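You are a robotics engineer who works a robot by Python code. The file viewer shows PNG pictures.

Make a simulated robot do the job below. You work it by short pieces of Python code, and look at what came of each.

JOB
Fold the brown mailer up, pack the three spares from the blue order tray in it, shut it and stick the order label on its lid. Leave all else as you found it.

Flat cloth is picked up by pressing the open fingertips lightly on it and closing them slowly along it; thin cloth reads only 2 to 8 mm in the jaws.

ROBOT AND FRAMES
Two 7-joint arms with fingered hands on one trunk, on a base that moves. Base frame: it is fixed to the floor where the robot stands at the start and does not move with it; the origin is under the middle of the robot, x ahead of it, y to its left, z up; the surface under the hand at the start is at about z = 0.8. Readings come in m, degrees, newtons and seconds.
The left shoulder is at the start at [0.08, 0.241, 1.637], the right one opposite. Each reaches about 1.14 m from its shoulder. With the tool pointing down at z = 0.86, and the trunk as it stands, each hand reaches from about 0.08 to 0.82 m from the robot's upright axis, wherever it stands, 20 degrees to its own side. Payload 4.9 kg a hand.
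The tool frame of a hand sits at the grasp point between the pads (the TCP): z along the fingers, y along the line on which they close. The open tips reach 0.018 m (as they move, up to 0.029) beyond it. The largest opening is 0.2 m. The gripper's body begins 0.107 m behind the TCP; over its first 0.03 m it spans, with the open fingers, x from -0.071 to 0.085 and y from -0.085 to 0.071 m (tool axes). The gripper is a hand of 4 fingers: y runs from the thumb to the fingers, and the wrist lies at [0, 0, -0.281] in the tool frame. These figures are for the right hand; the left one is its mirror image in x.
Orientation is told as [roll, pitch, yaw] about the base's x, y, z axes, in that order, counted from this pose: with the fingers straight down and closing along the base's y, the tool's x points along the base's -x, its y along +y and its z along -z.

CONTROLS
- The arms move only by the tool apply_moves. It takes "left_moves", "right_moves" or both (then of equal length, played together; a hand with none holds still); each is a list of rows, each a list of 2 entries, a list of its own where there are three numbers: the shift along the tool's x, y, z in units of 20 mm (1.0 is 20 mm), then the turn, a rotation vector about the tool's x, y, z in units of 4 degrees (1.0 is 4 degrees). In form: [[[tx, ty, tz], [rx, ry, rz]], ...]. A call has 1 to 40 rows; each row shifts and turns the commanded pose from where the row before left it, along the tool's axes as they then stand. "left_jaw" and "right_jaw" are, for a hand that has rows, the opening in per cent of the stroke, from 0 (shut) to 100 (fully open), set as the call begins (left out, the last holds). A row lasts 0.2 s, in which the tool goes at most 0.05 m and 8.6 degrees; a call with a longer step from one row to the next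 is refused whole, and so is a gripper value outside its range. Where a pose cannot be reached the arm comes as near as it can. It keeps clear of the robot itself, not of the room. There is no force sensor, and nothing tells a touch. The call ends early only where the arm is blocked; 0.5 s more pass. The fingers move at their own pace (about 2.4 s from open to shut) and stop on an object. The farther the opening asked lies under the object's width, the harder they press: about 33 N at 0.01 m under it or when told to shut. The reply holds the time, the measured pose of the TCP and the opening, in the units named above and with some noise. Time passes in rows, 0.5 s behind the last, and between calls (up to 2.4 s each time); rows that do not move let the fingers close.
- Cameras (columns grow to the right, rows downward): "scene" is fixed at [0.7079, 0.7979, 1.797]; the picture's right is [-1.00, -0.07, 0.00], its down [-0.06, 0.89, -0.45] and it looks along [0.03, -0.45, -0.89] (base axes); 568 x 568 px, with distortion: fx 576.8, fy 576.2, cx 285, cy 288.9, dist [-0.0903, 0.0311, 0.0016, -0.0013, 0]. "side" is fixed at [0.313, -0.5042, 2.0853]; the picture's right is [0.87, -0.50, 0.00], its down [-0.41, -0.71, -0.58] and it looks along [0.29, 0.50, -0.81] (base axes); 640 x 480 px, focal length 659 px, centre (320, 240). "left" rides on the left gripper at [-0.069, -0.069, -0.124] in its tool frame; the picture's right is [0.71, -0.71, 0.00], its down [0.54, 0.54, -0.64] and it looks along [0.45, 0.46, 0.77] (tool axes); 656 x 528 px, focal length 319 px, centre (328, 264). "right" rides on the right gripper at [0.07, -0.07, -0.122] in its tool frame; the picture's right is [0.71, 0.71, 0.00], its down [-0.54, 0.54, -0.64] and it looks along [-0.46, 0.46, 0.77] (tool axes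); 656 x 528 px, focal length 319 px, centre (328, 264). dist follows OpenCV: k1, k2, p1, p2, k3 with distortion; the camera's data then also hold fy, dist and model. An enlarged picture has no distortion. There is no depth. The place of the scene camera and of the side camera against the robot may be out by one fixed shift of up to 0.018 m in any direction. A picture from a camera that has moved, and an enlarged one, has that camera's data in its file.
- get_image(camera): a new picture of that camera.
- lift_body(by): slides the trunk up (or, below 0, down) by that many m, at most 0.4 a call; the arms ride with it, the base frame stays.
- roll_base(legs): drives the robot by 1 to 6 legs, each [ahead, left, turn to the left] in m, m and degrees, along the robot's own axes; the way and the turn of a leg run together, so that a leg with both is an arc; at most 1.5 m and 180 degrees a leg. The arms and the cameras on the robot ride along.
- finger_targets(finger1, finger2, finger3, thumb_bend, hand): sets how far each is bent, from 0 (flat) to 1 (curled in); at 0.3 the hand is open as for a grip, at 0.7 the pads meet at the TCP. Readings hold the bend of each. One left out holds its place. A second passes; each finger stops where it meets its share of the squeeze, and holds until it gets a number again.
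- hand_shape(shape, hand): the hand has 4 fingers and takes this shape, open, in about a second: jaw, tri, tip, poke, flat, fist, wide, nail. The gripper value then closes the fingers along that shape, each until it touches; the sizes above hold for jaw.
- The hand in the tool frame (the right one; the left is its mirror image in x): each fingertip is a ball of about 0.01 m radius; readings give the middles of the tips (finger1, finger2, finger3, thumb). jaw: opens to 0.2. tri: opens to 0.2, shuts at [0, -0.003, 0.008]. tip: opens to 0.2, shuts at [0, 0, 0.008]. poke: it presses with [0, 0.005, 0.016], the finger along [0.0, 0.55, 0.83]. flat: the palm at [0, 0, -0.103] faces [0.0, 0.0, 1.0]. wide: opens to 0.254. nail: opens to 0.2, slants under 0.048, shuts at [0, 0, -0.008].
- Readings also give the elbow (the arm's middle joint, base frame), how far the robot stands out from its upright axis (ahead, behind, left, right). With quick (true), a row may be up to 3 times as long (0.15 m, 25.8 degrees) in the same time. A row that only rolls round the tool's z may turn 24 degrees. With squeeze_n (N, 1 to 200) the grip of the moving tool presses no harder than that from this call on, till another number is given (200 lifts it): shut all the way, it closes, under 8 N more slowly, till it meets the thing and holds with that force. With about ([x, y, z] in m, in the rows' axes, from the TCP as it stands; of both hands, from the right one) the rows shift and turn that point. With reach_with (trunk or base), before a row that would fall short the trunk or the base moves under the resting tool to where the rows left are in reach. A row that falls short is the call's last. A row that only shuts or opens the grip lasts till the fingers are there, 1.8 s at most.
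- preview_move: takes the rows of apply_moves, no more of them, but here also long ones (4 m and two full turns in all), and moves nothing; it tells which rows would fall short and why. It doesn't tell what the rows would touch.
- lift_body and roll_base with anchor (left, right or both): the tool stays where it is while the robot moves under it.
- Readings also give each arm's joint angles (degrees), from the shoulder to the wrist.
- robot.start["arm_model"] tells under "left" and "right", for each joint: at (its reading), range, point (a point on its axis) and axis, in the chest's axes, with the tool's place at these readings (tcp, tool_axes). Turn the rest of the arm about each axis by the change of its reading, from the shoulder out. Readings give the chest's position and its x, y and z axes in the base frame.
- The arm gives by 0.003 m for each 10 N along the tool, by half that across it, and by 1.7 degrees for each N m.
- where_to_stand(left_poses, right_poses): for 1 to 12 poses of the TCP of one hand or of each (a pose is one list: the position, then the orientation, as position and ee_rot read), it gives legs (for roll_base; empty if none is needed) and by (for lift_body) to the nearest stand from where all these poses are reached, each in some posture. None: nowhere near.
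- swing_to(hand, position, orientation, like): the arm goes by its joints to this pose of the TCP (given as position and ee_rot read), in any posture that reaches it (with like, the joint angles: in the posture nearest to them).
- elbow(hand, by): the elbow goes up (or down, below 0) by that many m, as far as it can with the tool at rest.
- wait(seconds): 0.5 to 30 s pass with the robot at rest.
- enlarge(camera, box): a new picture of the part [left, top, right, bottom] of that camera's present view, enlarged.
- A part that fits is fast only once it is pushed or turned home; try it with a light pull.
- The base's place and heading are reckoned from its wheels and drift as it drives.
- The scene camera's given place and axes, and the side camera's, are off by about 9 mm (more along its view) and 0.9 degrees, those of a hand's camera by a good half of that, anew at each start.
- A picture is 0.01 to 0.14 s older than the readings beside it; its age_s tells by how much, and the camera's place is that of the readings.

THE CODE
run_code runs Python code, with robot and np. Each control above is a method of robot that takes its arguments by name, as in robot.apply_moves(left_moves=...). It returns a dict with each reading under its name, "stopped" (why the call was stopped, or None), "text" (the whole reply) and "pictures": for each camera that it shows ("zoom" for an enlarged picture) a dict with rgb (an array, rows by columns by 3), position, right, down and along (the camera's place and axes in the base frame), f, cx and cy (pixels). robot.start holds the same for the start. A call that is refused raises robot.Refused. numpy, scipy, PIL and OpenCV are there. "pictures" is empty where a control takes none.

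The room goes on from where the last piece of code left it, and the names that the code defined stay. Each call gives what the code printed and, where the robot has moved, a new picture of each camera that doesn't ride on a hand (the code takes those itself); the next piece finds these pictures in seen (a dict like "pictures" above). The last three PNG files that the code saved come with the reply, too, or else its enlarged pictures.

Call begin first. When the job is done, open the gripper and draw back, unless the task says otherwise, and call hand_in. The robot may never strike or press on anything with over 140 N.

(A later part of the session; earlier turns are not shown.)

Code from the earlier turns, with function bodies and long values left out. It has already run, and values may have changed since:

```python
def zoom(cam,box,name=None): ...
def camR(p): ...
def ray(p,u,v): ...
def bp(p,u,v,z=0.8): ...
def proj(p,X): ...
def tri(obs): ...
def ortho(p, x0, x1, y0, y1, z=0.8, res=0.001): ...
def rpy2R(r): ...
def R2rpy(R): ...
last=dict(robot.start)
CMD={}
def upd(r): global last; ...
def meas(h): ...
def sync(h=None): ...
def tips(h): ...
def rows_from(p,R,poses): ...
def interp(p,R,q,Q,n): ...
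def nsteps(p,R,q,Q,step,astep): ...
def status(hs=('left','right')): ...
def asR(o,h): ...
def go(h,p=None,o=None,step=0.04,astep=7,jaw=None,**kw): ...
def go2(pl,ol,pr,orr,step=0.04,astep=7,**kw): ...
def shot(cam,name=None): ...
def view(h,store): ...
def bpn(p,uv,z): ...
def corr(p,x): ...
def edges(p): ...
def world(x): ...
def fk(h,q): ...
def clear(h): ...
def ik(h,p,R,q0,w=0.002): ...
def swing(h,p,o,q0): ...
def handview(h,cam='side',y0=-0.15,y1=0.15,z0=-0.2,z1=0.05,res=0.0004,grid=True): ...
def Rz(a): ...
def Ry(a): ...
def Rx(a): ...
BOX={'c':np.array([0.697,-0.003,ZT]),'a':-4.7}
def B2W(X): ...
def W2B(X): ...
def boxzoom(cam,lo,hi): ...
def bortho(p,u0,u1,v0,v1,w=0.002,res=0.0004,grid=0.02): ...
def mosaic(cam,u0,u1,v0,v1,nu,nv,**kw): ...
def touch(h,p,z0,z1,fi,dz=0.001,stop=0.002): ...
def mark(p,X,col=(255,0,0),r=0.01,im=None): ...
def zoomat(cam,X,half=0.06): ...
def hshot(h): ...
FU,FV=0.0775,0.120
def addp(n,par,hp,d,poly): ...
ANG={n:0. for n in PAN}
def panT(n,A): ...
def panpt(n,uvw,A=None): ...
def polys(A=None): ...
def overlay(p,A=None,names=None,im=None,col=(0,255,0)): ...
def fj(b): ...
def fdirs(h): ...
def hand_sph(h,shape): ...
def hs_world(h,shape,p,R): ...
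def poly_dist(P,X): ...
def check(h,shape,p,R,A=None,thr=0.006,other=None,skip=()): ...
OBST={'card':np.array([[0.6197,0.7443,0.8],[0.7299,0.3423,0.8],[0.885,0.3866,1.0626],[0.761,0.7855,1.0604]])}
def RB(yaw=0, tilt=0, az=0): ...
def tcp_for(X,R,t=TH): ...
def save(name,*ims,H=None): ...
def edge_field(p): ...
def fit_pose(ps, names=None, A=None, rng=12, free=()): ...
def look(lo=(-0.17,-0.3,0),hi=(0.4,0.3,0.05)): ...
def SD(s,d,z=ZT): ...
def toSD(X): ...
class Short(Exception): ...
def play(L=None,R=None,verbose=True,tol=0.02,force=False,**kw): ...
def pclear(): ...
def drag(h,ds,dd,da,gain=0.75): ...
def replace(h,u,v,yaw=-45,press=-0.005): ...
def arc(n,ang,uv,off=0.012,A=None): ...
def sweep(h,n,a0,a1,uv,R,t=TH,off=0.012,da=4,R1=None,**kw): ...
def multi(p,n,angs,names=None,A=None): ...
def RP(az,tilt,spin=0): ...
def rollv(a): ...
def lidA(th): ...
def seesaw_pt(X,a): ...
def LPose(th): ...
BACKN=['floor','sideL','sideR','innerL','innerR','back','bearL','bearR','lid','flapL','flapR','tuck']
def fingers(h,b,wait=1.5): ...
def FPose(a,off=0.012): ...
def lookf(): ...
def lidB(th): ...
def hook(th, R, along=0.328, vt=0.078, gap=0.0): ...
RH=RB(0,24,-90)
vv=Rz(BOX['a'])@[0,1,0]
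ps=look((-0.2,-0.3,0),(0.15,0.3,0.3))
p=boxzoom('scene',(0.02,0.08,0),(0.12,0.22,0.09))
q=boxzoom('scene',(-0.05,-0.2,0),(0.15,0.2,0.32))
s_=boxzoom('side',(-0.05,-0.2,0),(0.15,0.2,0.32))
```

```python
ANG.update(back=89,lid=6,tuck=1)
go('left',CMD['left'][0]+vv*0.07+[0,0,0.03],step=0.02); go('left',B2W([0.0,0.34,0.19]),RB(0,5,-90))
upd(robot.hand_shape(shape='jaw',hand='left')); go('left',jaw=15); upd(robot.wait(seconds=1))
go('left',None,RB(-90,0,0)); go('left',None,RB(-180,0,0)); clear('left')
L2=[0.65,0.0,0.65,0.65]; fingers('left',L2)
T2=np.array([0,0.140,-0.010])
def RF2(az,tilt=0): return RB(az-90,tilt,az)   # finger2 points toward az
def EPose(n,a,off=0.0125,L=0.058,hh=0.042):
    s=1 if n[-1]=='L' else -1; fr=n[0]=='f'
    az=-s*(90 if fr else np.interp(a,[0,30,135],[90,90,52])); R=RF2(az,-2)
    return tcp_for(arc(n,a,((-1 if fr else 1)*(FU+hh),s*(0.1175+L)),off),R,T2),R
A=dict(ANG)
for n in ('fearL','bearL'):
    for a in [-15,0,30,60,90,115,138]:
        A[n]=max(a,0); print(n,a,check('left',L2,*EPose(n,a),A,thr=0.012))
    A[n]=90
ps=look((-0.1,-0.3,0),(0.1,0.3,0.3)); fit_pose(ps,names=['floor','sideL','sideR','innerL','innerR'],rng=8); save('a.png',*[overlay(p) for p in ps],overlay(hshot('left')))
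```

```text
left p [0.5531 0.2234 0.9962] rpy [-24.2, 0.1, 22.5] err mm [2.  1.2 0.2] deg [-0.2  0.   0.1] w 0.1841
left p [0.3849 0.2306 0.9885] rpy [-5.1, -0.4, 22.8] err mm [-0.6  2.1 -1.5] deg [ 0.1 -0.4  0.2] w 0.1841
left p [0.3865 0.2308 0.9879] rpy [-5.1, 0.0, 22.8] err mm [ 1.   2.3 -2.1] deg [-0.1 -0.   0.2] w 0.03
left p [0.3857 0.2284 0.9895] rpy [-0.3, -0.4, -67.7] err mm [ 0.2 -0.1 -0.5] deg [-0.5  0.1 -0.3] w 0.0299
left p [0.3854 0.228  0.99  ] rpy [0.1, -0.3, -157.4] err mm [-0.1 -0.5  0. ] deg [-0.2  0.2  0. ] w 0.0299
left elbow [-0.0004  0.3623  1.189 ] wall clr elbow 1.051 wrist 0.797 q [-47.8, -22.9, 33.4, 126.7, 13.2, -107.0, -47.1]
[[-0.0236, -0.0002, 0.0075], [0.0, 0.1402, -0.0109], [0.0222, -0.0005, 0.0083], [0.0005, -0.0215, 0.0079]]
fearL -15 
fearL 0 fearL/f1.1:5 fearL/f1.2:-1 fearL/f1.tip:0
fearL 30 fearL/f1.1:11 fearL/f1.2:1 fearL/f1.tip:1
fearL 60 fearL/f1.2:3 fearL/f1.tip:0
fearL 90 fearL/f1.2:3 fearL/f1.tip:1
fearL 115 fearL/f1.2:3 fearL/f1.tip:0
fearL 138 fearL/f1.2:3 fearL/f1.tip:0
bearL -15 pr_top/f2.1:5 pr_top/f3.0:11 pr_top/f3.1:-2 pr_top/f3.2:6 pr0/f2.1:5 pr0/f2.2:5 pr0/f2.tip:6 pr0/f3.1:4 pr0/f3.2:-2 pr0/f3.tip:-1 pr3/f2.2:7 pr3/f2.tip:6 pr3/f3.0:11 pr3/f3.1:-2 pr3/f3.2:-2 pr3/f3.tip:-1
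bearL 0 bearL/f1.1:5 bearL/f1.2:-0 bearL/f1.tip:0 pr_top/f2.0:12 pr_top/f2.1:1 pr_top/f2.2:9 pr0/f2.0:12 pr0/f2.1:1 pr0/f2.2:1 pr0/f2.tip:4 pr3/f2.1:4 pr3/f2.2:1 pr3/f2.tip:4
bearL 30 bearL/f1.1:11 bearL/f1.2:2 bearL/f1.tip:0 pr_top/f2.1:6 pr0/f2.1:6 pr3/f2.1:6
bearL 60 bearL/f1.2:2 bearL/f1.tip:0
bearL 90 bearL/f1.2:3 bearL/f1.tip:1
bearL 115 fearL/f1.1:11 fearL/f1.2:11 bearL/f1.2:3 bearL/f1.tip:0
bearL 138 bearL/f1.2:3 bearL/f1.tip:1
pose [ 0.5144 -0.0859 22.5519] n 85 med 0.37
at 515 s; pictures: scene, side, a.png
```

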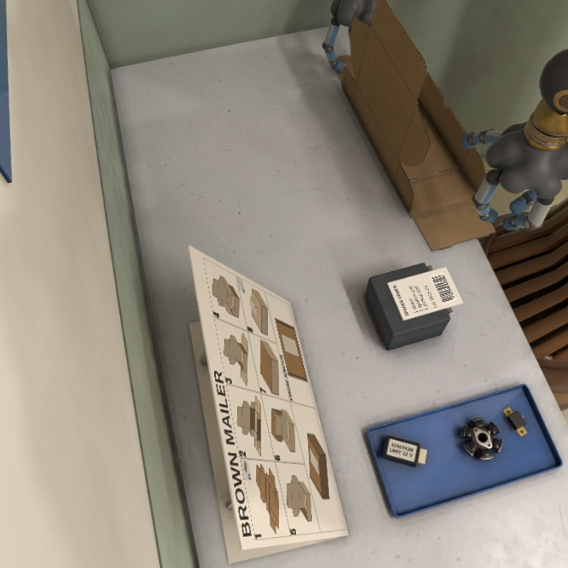

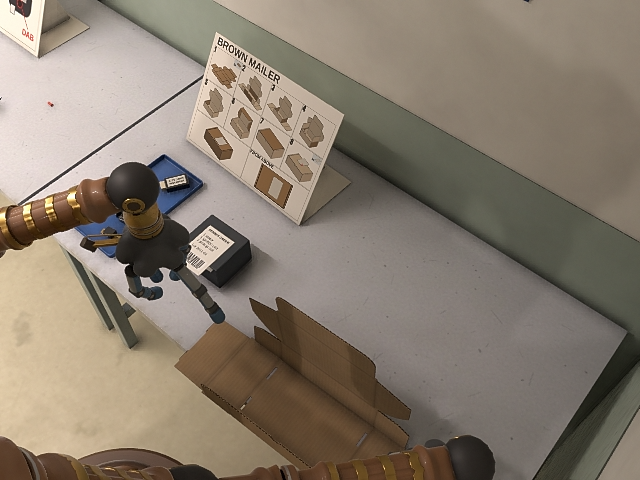

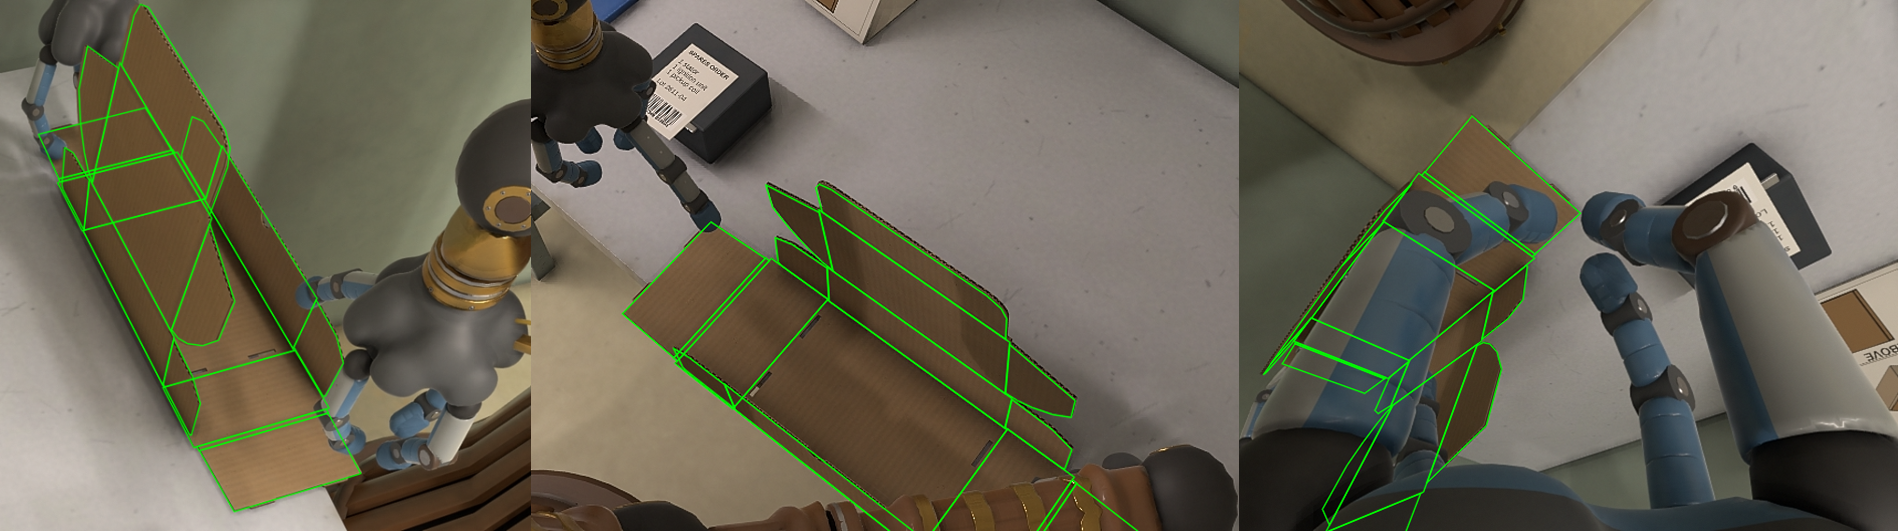

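```python
Lb=np.array([[0.4641,0.283,0.875],[0.5698,0.3229,0.875],[0.5429,0.3939,0.875],[0.4372,0.354,0.875]]); OBST['label']=Lb
def EPose(n,a,off=0.0125,L=0.058,hh=0.042):
    s=1 if n[-1]=='L' else -1; fr=n[0]=='f'
    az=-s*(90 if fr else 55); R=RF2(az,-2)
    return tcp_for(arc(n,a,((-1 if fr else 1)*(FU+hh),s*(0.1175+L)),off),R,T2),R
A=dict(ANG,fearL=90)
for a in [-15,0,15,30,60,90,115,138]:
    A['bearL']=max(a,0); print(a,check('left',L2,*EPose('bearL',a),A,thr=0.012))
p,R=EPose('fearL',-15)
go('left',p+[0,0,0.09],R); go('left',p,R,step=0.02); clear('left')
play(L=[EPose('fearL',a) for a in np.arange(-10,138.1,4)])
def lookL(): return look((-0.1,0.05,0),(0.1,0.22,0.09))
ps=lookL(); i1=[multi(p,'fearL',[125,135,145],A=ANG) for p in ps]
play(L=[EPose('fearL',a,0.014) for a in np.arange(132,50,-6)]); upd(robot.wait(seconds=1))
ps=lookL(); i2=[multi(p,'fearL',[80,90,100],['fearL','front','floor'],A=ANG) for p in ps]
save('a.png',*i1,H=700); save('b.png',*i2,H=700)
```

```text
-15 bearL/f1.1:7 bearL/f1.2:8
0 bearL/f1.1:-0 bearL/f1.2:-6 bearL/f1.tip:0
15 bearL/f1.1:2 bearL/f1.2:-4 bearL/f1.tip:0
30 bearL/f1.1:4 bearL/f1.2:-1 bearL/f1.tip:0
60 bearL/f1.1:10 bearL/f1.2:1 bearL/f1.tip:0
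90 bearL/f1.2:3 bearL/f1.tip:0
115 fearL/f1.1:11 fearL/f1.2:11 bearL/f1.2:3 bearL/f1.tip:1
138 bearL/f1.2:3 bearL/f1.tip:0
left p [0.2978 0.1614 0.9277] rpy [-1.7, 0.0, -157.2] err mm [1.1 1.4 1.3] deg [-0.3 -0.1  0.2] w 0.0165
left p [0.2964 0.1594 0.8376] rpy [-1.8, -0.1, -157.2] err mm [-0.3 -0.6  1.2] deg [-0.2  0.   0.2] w 0.0165
left elbow [-0.0307  0.3867  1.2044] wall clr elbow 1.084 wrist 0.752 q [-49.2, -29.1, 14.1, 111.8, 6.1, -85.0, -31.1]
left p [0.3988 0.1075 0.8414] rpy [-1.8, 0.0, -157.1] err mm [-0.8 -0.5  1. ] deg [-0.2 -0.1  0.3] w 0.0165
left p [0.3602 0.1787 0.8418] rpy [-1.7, 0.0, -157.2] err mm [-0.   0.3  1.9] deg [-0.3 -0.1  0.2] w 0.0165
at 530 s; pictures: scene, side, a.png, b.png
```

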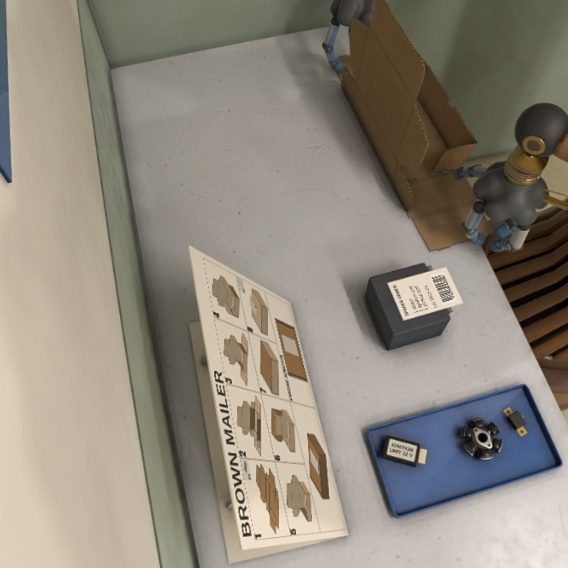

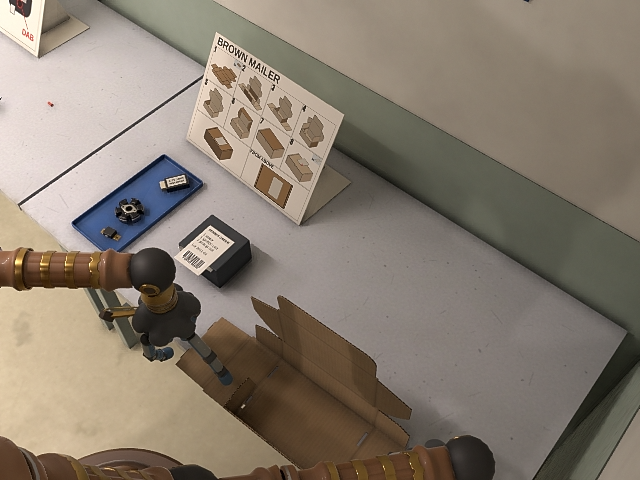

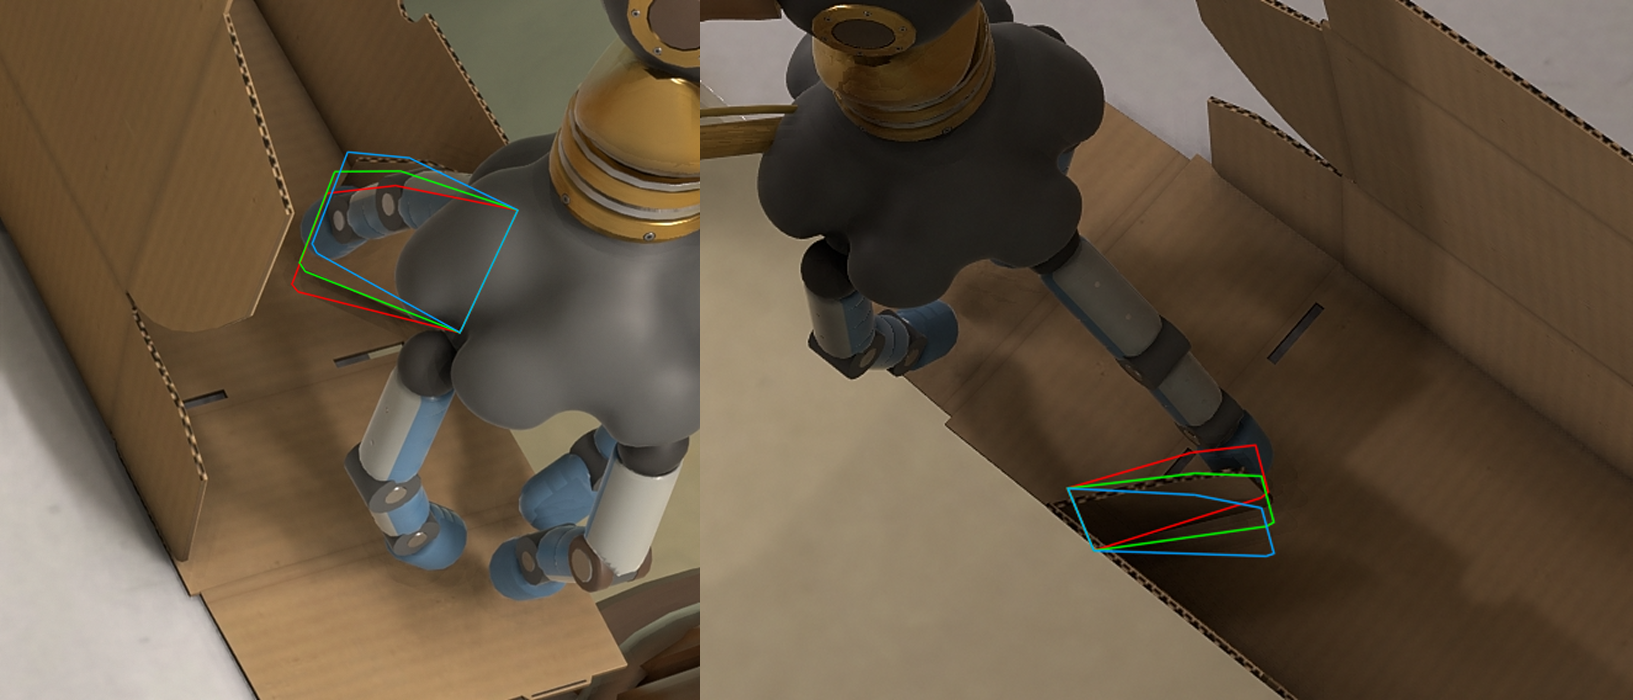

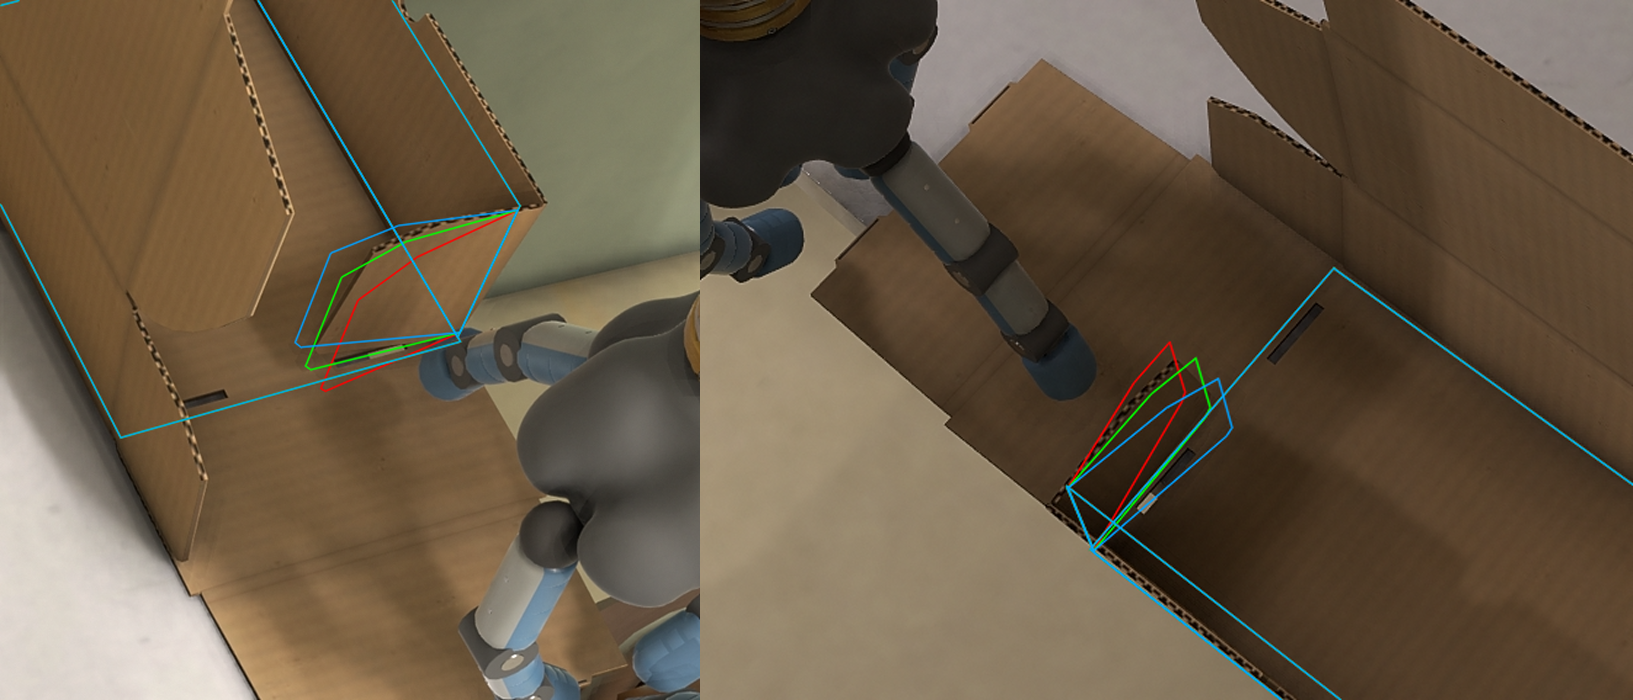

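```python
ANG.update(front=80,fearL=88)
p,R=EPose('bearL',-22)
go('left',CMD['left'][0]+vv*0.05+[0,0,0.03],step=0.02)
# come round the end of the ear, low and outside it
w1=tcp_for([0.04,0.235,0.06],R,T2); w2=tcp_for([0.10,0.222,0.05],R,T2)
for w in (w1,(w1+w2)/2,w2,(w2+p)/2,p): print(check('left',L2,w,R,thr=0.01))
```

```text
left p [0.3403 0.2242 0.8725] rpy [-1.5, -0.1, -157.1] err mm [-0.9 -0.4  2.6] deg [-0.5 -0.1  0.3] w 0.0165


label/f2.1:6
label/f2.1:5
at 531 s; pictures: scene, side
```

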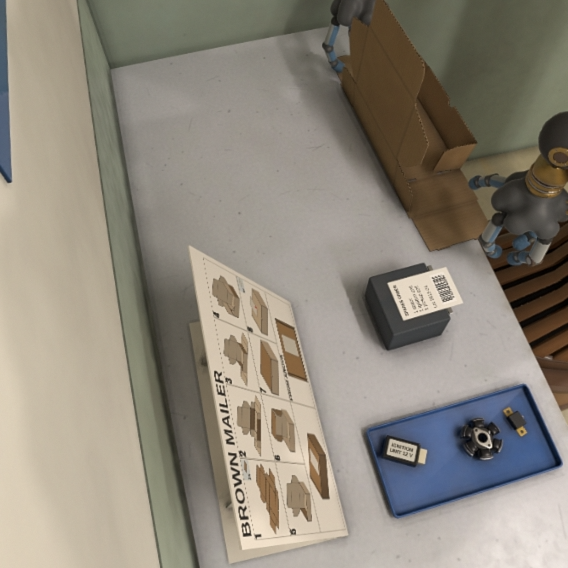

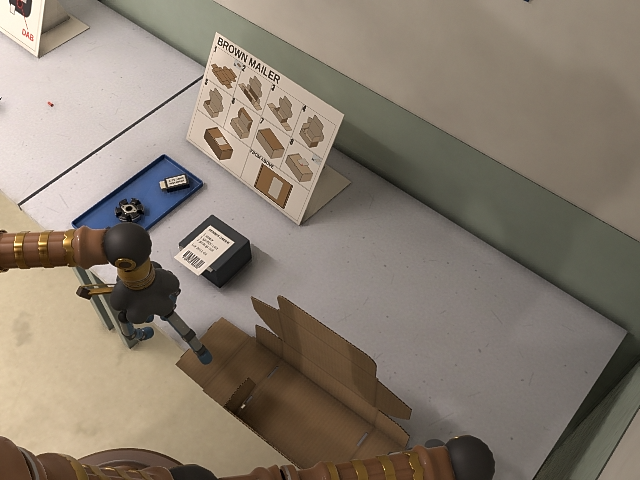

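```python
p,R=EPose('bearL',-17); w1=tcp_for([0.04,0.22,0.055],R,T2); w2=tcp_for([0.096,0.212,0.045],R,T2)
for w in (w1,(w1+w2)/2,w2,(w2+p)/2,p): print(check('left',L2,w,R,thr=0.008))
go('left',w1,R); go('left',w2,R,step=0.015); go('left',p,R,step=0.012)
play(L=[EPose('bearL',a) for a in np.arange(-12,140.1,4)])
ps=lookL(); i1=[multi(p,'bearL',[125,135,145],['bearL','back'],A=ANG) for p in ps]
play(L=[EPose('bearL',a,0.014) for a in np.arange(134,50,-6)]); upd(robot.wait(seconds=1))
go('left',CMD['left'][0]+Rz(BOX['a'])@[-0.07,0.06,0.03],step=0.02)
ps=lookL(); i2=[multi(p,'bearL',[80,90,100],['bearL','back','floor'],A=ANG) for p in ps]
save('a.png',*i1,H=700); save('b.png',*i2,H=700)
```

```text
label/f2.1:7
bearL/f1.2:7

left p [0.3478 0.2082 0.8486] rpy [-1.8, -0.3, -122.4] err mm [-0.8  0.3 -1.3] deg [-0.4 -0.   0. ] w 0.0165
left p [0.4049 0.2224 0.838 ] rpy [-1.8, -0.4, -122.5] err mm [ 1.5  0.4 -1.9] deg [-0.4  0.  -0.1] w 0.0165
left p [0.4303 0.1859 0.8368] rpy [-1.7, -0.3, -122.6] err mm [ 0.3 -0.9 -0.6] deg [-0.4 -0.1 -0.2] w 0.0165
left p [0.3933 0.077  0.8373] rpy [-1.8, -0.2, -122.5] err mm [-0.6  0.7 -1.4] deg [-0.3 -0.1 -0.1] w 0.0165
left p [0.3685 0.1524 0.8385] rpy [-1.8, -0.2, -122.4] err mm [-0.7 -0.7 -0.1] deg [-0.3 -0.1  0. ] w 0.0165
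left p [0.2837 0.1819 0.8693] rpy [-1.7, -0.2, -122.5] err mm [2.2 0.2 0.7] deg [-0.3 -0.1 -0.1] w 0.0165
at 549 s; pictures: scene, side, a.png, b.png
```

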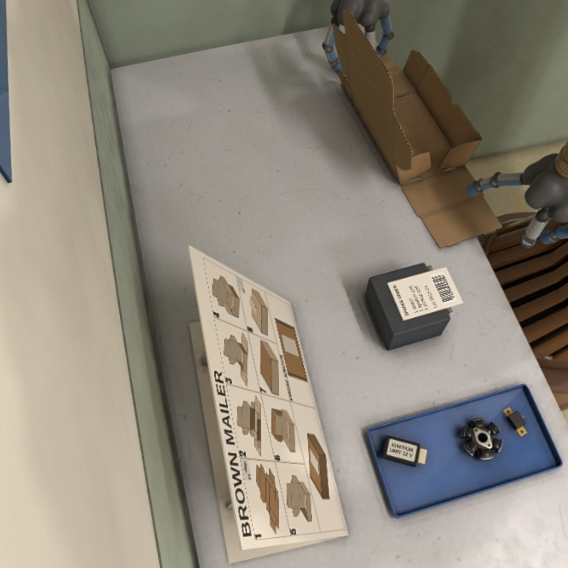

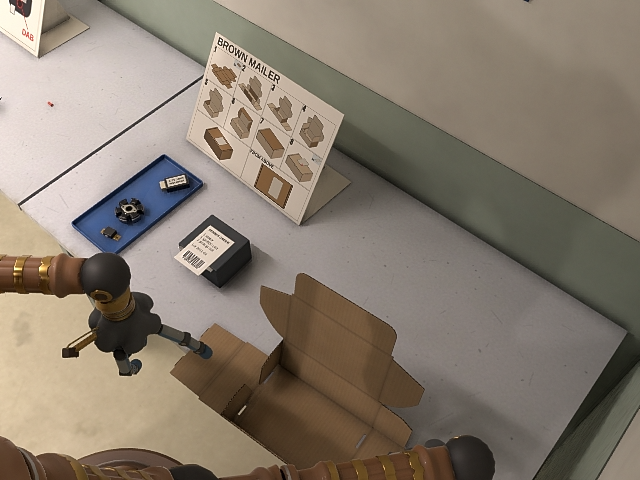

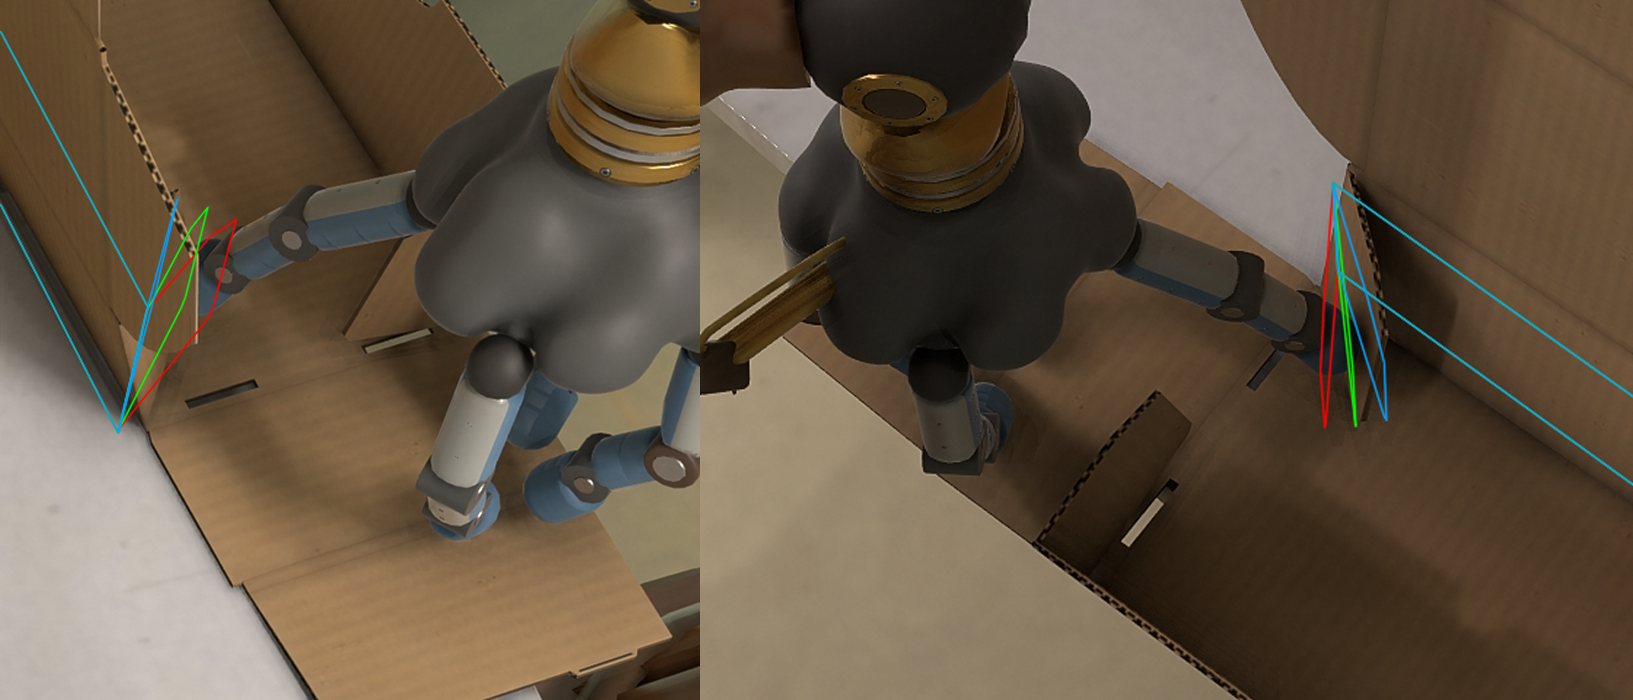

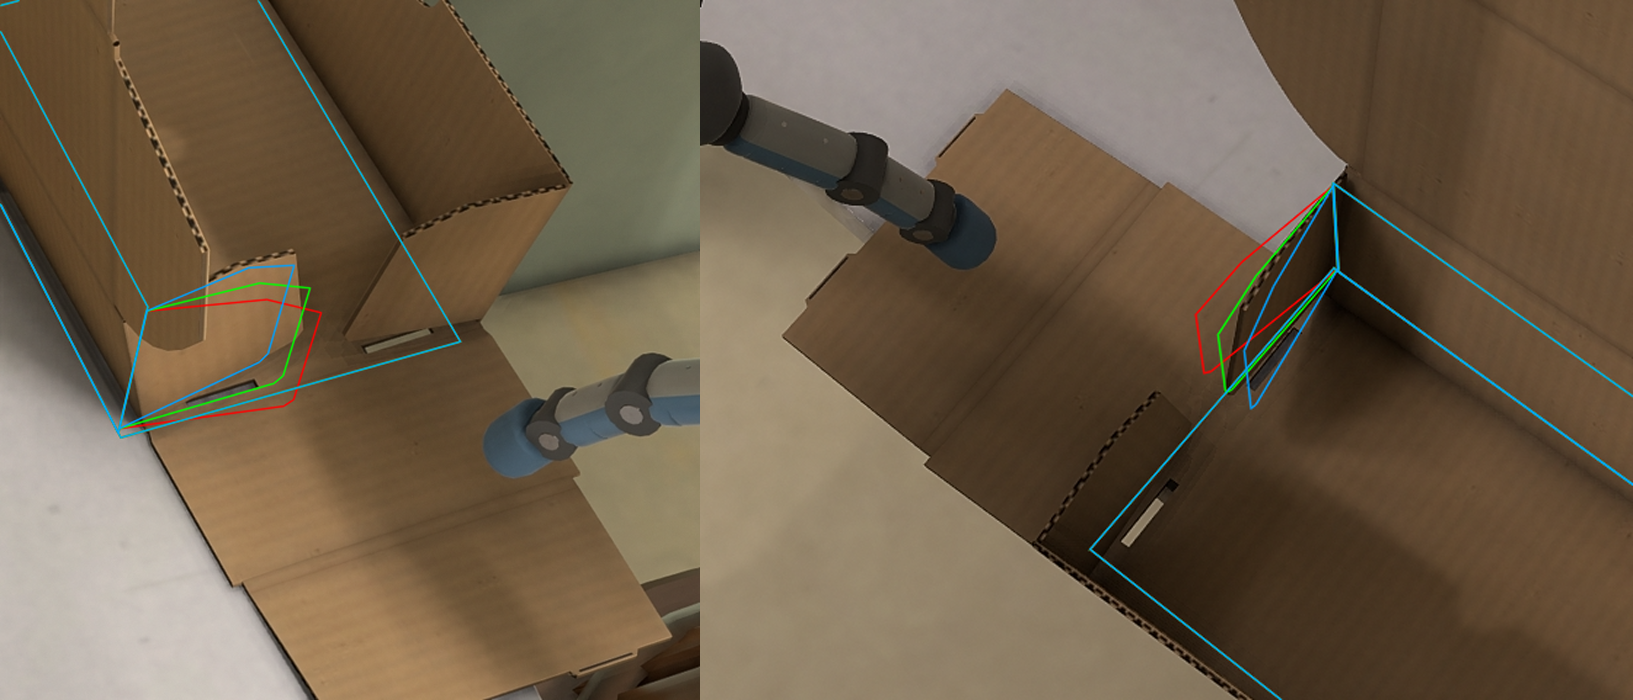

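```python
ANG.update(back=79,bearL=90,lid=5)
FLN=['floor','sideL','sideR','innerL','innerR']
ps=look((-0.1,-0.3,0),(0.15,0.3,0.3)); fit_pose(ps,names=FLN+['back','lid','tuck','flapL','flapR','bearR'],free=['back','lid'],rng=12); print(toSD(B2W([[0,0.25,0],[0,0,0],[0,-0.25,0]])))
HL=[0.0,0.0,0.0,0.65]
for tl in (-6,-9,-12):
    Rl=RF2(-90,tl); pl=tcp_for([0.005,0.068,0.012],Rl,T2); print(tl,check('left',HL,pl,Rl,thr=0.012))
save('a.png',*[overlay(p) for p in ps],H=700)
```

```text
pose [ 0.5086 -0.0898 24.6013 73.9162  6.0561] n 246 med 0.43
[[0.6995 0.0152]
 [0.4505 0.0374]
 [0.2015 0.0595]]
-6 floor/f1.2:8 floor/f1.tip:-1 bearL/f1.0:10 innerL/f3.2:5 innerL/f3.tip:-2 table/f1.2:10 table/f1.tip:1 table/f3.2:7 table/f3.tip:0
-9 floor/f1.2:8 floor/f1.tip:-1 innerL/f3.tip:7 table/f1.2:10 table/f1.tip:1 table/f3.tip:9
-12 floor/f1.2:8 floor/f1.tip:-1 table/f1.2:10 table/f1.tip:1
at 549 s; pictures: a.png
```

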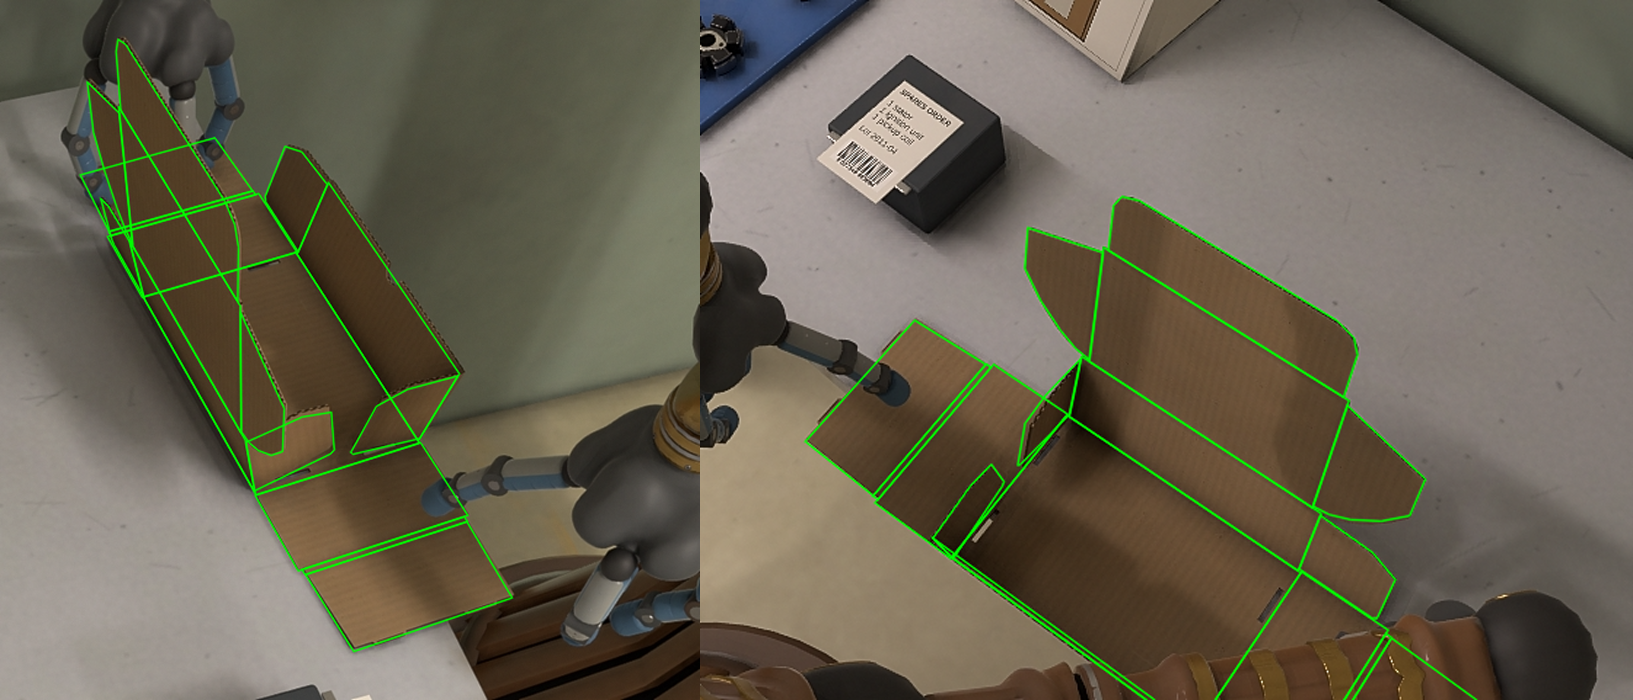

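```python
Rl=RF2(-90,-11); pl=tcp_for([0.012,0.066,0.012],Rl,T2)
go('left',B2W([-0.05,0.25,0.16]),RF2(-90,0)); fingers('left',HL)
for k in (0.13,0.09,0.06,0.03,0): print(check('left',HL,pl+[0,0,k],Rl,thr=0.008))
go('left',pl+[0,0,0.11],Rl); go('left',pl+[0,0,0.006],step=0.015); go('left',pl+[0,0,-0.008],step=0.004); print(W2B(tips('left')),last['left_fingertips'][1])
go('right',CMD['right'][0]+[0,0,0.03],step=0.01); go('right',B2W([-0.03,-0.29,0.14]),RF2(90,0)); clear('right')
upd(robot.hand_shape(shape='jaw',hand='right')); go('right',jaw=15); upd(robot.wait(seconds=1)); fingers('right',L2)
ps=look((-0.1,-0.3,0),(0.15,0.3,0.3)); fit_pose(ps,names=FLN+['back','lid','tuck','flapL','flapR','bearR'],free=['back','lid'],rng=8)
ANG['front']=79
A=dict(ANG)
for n in ('fearR','bearR'):
    for a in [-17,0,30,60,90,115,138]:
        A[n]=max(a,0); print(n,a,check('right',L2,*EPose(n,a),A,thr=0.01,other=('left',HL,*meas('left'))))
    A[n]=90
save('a.png',*[overlay(p) for p in ps],overlay(hshot('right')))
```

```text
left p [0.3611 0.1192 0.9603] rpy [0.3, -0.1, -155.2] err mm [2.1 2.5 0.3] deg [-0.3 -0.   0.2] w 0.0165
[[-0.1389, -0.0002, -0.0101], [0.0008, 0.1388, -0.0097], [0.1404, -0.0002, -0.0099], [0.0005, -0.0215, 0.0079]]

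flapL/f2.0:2 flapL/f2.1:-1
flapL/f2.0:-1 flapL/f2.1:-1
flapL/f2.0:1 flapL/f2.1:7
floor/f1.2:8 floor/f1.tip:-1 table/f1.tip:1
left p [0.4371 0.1053 0.9396] rpy [-11.0, -0.2, -155.1] err mm [3.1 3.4 0.7] deg [-0.1  0.2  0.3] w 0.1275
left p [0.4364 0.1054 0.8352] rpy [-11.0, -0.1, -155.1] err mm [2.4 3.5 0.3] deg [-0.   0.1  0.3] w 0.1275
left p [0.4355 0.1032 0.8227] rpy [-9.7, -0.2, -155.1] err mm [1.5 1.3 1.8] deg [-1.3 -0.4  0.3] w 0.1275
[[-0.125   0.2036  0.0332]
 [ 0.0154  0.0628  0.0104]
 [ 0.1543  0.2051  0.032 ]
 [ 0.0143  0.2284  0.0185]] [0.0008, 0.1431, -0.012]
right p [ 0.623  -0.306   0.8433] rpy [11.8, -0.1, 22.5] err mm [ 0.6  2.2 -0. ] deg [-0.1 -0.2  0.1] w 0.0668
right p [ 0.6026 -0.3646  0.9413] rpy [-0.2, -0.4, 24.6] err mm [0.6 1.3 1.3] deg [-0.  -0.4 -0. ] w 0.0671
right elbow [ 0.2025 -0.25    1.1822] wall clr elbow 0.406 wrist 0.166 q [-3.3, 10.8, 19.9, 90.9, -3.5, -100.7, -131.6]
right p [ 0.6025 -0.3643  0.9412] rpy [0.0, -0.2, 24.6] err mm [0.5 1.6 1.2] deg [ 0.1 -0.2 -0. ] w 0.0321
[[0.0225, 0.0, 0.0075], [0.0001, 0.1395, -0.0096], [-0.0231, 0.0, 0.0073], [0.0003, -0.0223, 0.0081]]
pose [ 0.5088 -0.0921 24.5873 74.5535  5.9158] n 237 med 0.26
fearR -17 
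fearR 0 fearR/f1.1:2 fearR/f1.2:-4 fearR/f1.tip:0
fearR 30 fearR/f1.1:8 fearR/f1.2:0 fearR/f1.tip:0
fearR 60 fearR/f1.2:2 fearR/f1.tip:1
fearR 90 fearR/f1.2:3 fearR/f1.tip:0
fearR 115 fearR/f1.2:4 fearR/f1.tip:0
fearR 138 fearR/f1.2:3 fearR/f1.tip:0
bearR -17 bearR/f1.1:-0 bearR/f1.2:4 innerR/f0.tip:8 table/f0.tip:10 table/f2.tip:10
bearR 0 bearR/f1.1:-2 bearR/f1.2:-12 bearR/f1.tip:1
bearR 30 bearR/f1.1:0 bearR/f1.2:-6 bearR/f1.tip:1
bearR 60 bearR/f1.1:7 bearR/f1.2:0 bearR/f1.tip:1
bearR 90 bearR/f1.2:3 bearR/f1.tip:1
bearR 115 bearR/f1.2:4 bearR/f1.tip:1
bearR 138 bearR/f1.2:5 bearR/f1.tip:0
at 568 s; pictures: scene, side, a.png
```

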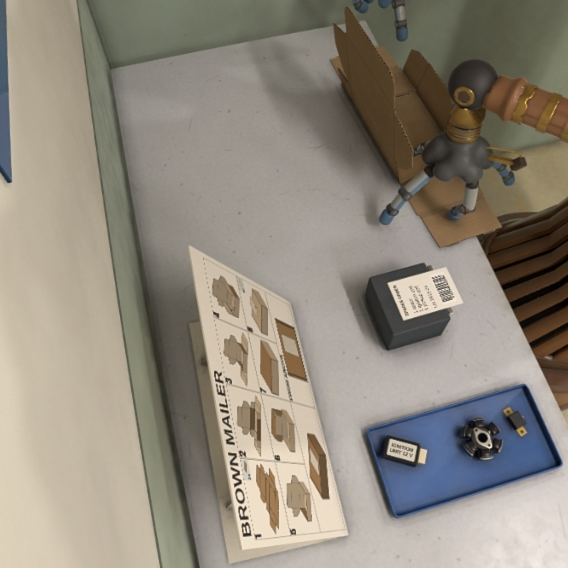

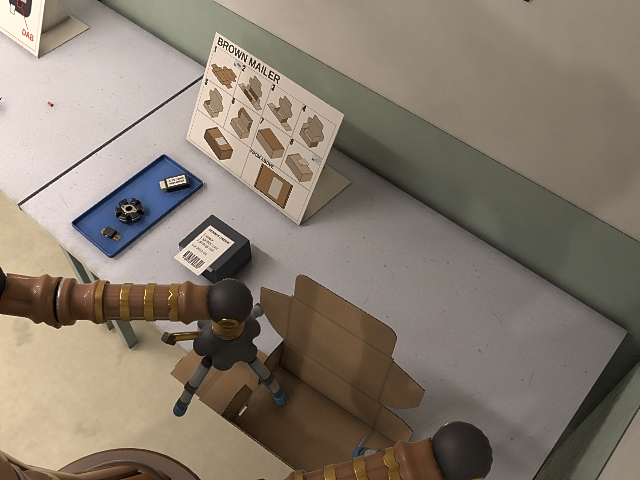

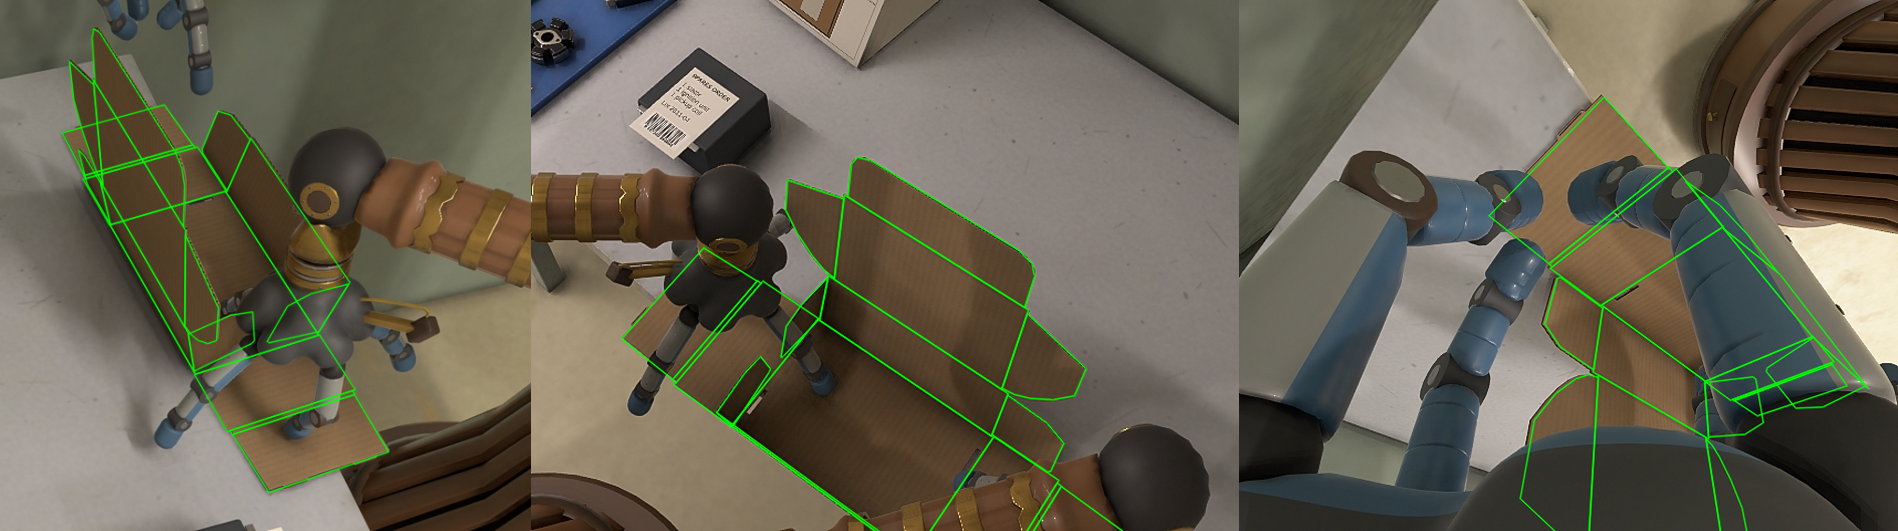

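```python
go('left',CMD['left'][0]+[0,0,0.001],RF2(-90,-14),astep=1); print(W2B(tips('left')))
def EPose(n,a,off=0.0125,L=0.058,hh=0.042):
    s=1 if n[-1]=='L' else -1; fr=n[0]=='f'
    az=-s*(88 if fr else np.interp(a,[0,30,135],[86,80,55])); R=RF2(az,-3)
    return tcp_for(arc(n,a,((-1 if fr else 1)*(FU+hh),s*(0.1175+L)),off),R,T2),R
p,R=EPose('fearR',-18); print(check('right',L2,p,R))
go('right',p+[0,0,0.10],R); go('right',p,R,step=0.02); clear('right')
play(R=[EPose('fearR',a) for a in np.arange(-12,138.1,4)])
play(R=[EPose('fearR',a,0.014) for a in np.arange(132,50,-6)]); upd(robot.wait(seconds=1)); ANG['fearR']=88
ps=look((-0.1,-0.3,0),(0.15,0.3,0.3)); fit_pose(ps,names=FLN+['back','lid','tuck','flapL','flapR','bearR'],free=['back','lid'],rng=10)
save('a.png',overlay(boxzoom('scene',(-0.1,-0.3,0),(0.1,-0.05,0.1))),overlay(hshot('right')),H=700)
```

```text
left p [0.437  0.1016 0.8258] rpy [-10.7, 0.1, -154.9] err mm [ 3.  -0.3  3.9] deg [-3.  -1.5  0.5] w 0.1275
[[-0.1236  0.2031  0.0355]
 [ 0.0152  0.064   0.0111]
 [ 0.1557  0.2056  0.0358]
 [ 0.0147  0.2287  0.0224]]

right p [ 0.5271 -0.4263  0.935 ] rpy [-3.0, -0.2, 22.5] err mm [-1.5 -3.4  1.1] deg [ 0.1 -0.2 -0.1] w 0.0165
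right p [ 0.5273 -0.4237  0.8351] rpy [-3.0, -0.2, 22.5] err mm [-1.3 -0.8  1.2] deg [ 0.1 -0.2 -0.1] w 0.0165
right elbow [ 0.1392 -0.2566  1.1705] wall clr elbow 0.420 wrist 0.149 q [0.5, 2.4, 21.4, 86.0, -2.9, -85.8, -134.3]
right p [ 0.5654 -0.3135  0.8501] rpy [-3.1, -0.2, 22.4] err mm [1.3 0.4 1.1] deg [-0.  -0.2 -0.2] w 0.0165
right p [ 0.5888 -0.3908  0.8473] rpy [-3.0, -0.2, 22.5] err mm [ 1.5 -1.2  0.3] deg [ 0.1 -0.2 -0.1] w 0.0165
pose [ 0.5102 -0.0929 25.0546 74.6477  5.9472] n 240 med 0.26
at 586 s; pictures: scene, side, a.png
```

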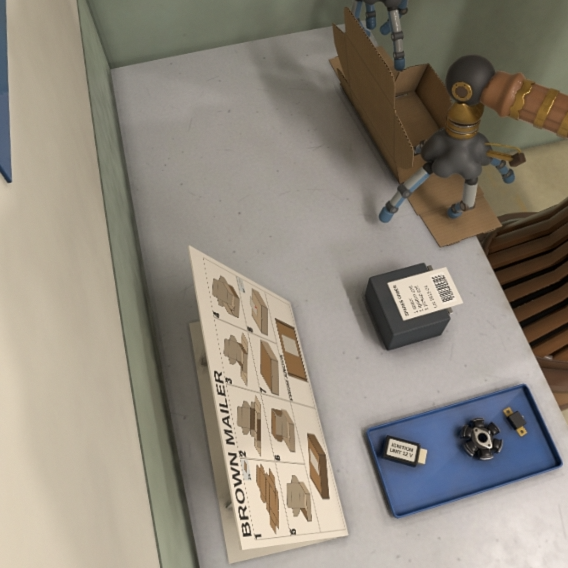

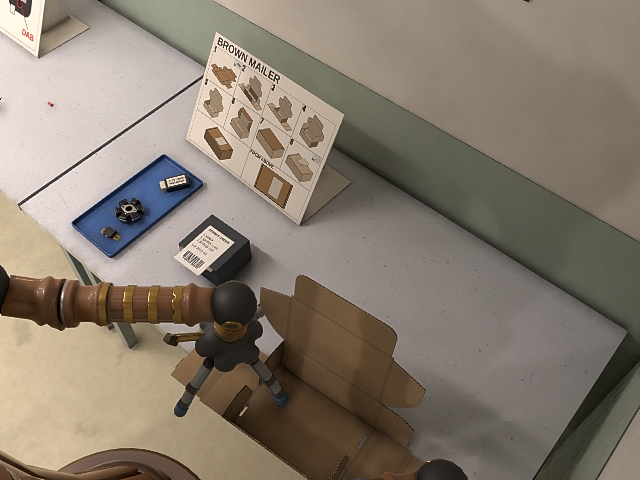

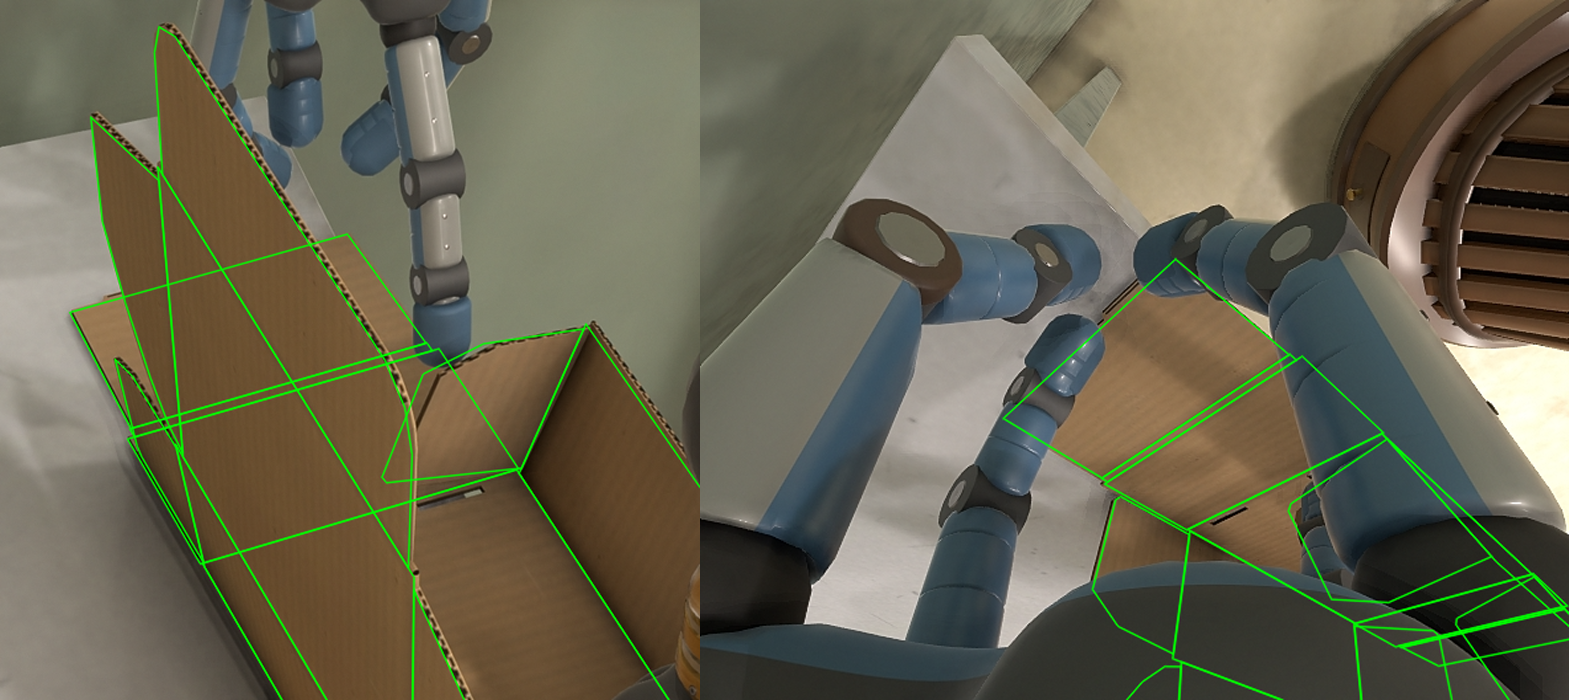

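```python
ANG['fearR']=99
p,R=EPose('bearR',-20); print(W2B(p+R@T2))
W_=[tcp_for(X,R,T2) for X in ([0.03,-0.2,0.06],[0.07,-0.205,0.078],[0.105,-0.205,0.075],[0.122,-0.195,0.045])]+[p]
for a,b in zip(W_,W_[1:]):
    for t in (0,0.5,1): print(check('right',L2,a+(b-a)*t,R,thr=0.012))
    print('-')
print(robot.preview_move(right_moves=rows_from(*CMD['right'],[(w,R) for w in W_]))['text'][:200])
```

```text
[ 0.1191 -0.1677  0.0331]
rwall/cam:8
rwall/cam:7
rwall/cam:7
-
rwall/cam:7
bearR/f1.tip:10 rwall/cam:9
bearR/f1.tip:11 rwall/cam:10
-
bearR/f1.tip:11 rwall/cam:10
bearR/f1.2:12 bearR/f1.tip:10

-


bearR/f1.1:10 bearR/f1.2:11 table/f0.tip:11 table/f2.tip:11
-
every row is in reach
right fingertips at the last pose, as now bent (base frame): [[0.719, -0.333, 0.823], [0.69, -0.194, 0.833], [0.761, -0.317, 0.823], [0.748, -0.346, 0.824]]
at 586 s; pictures: scene, side
```

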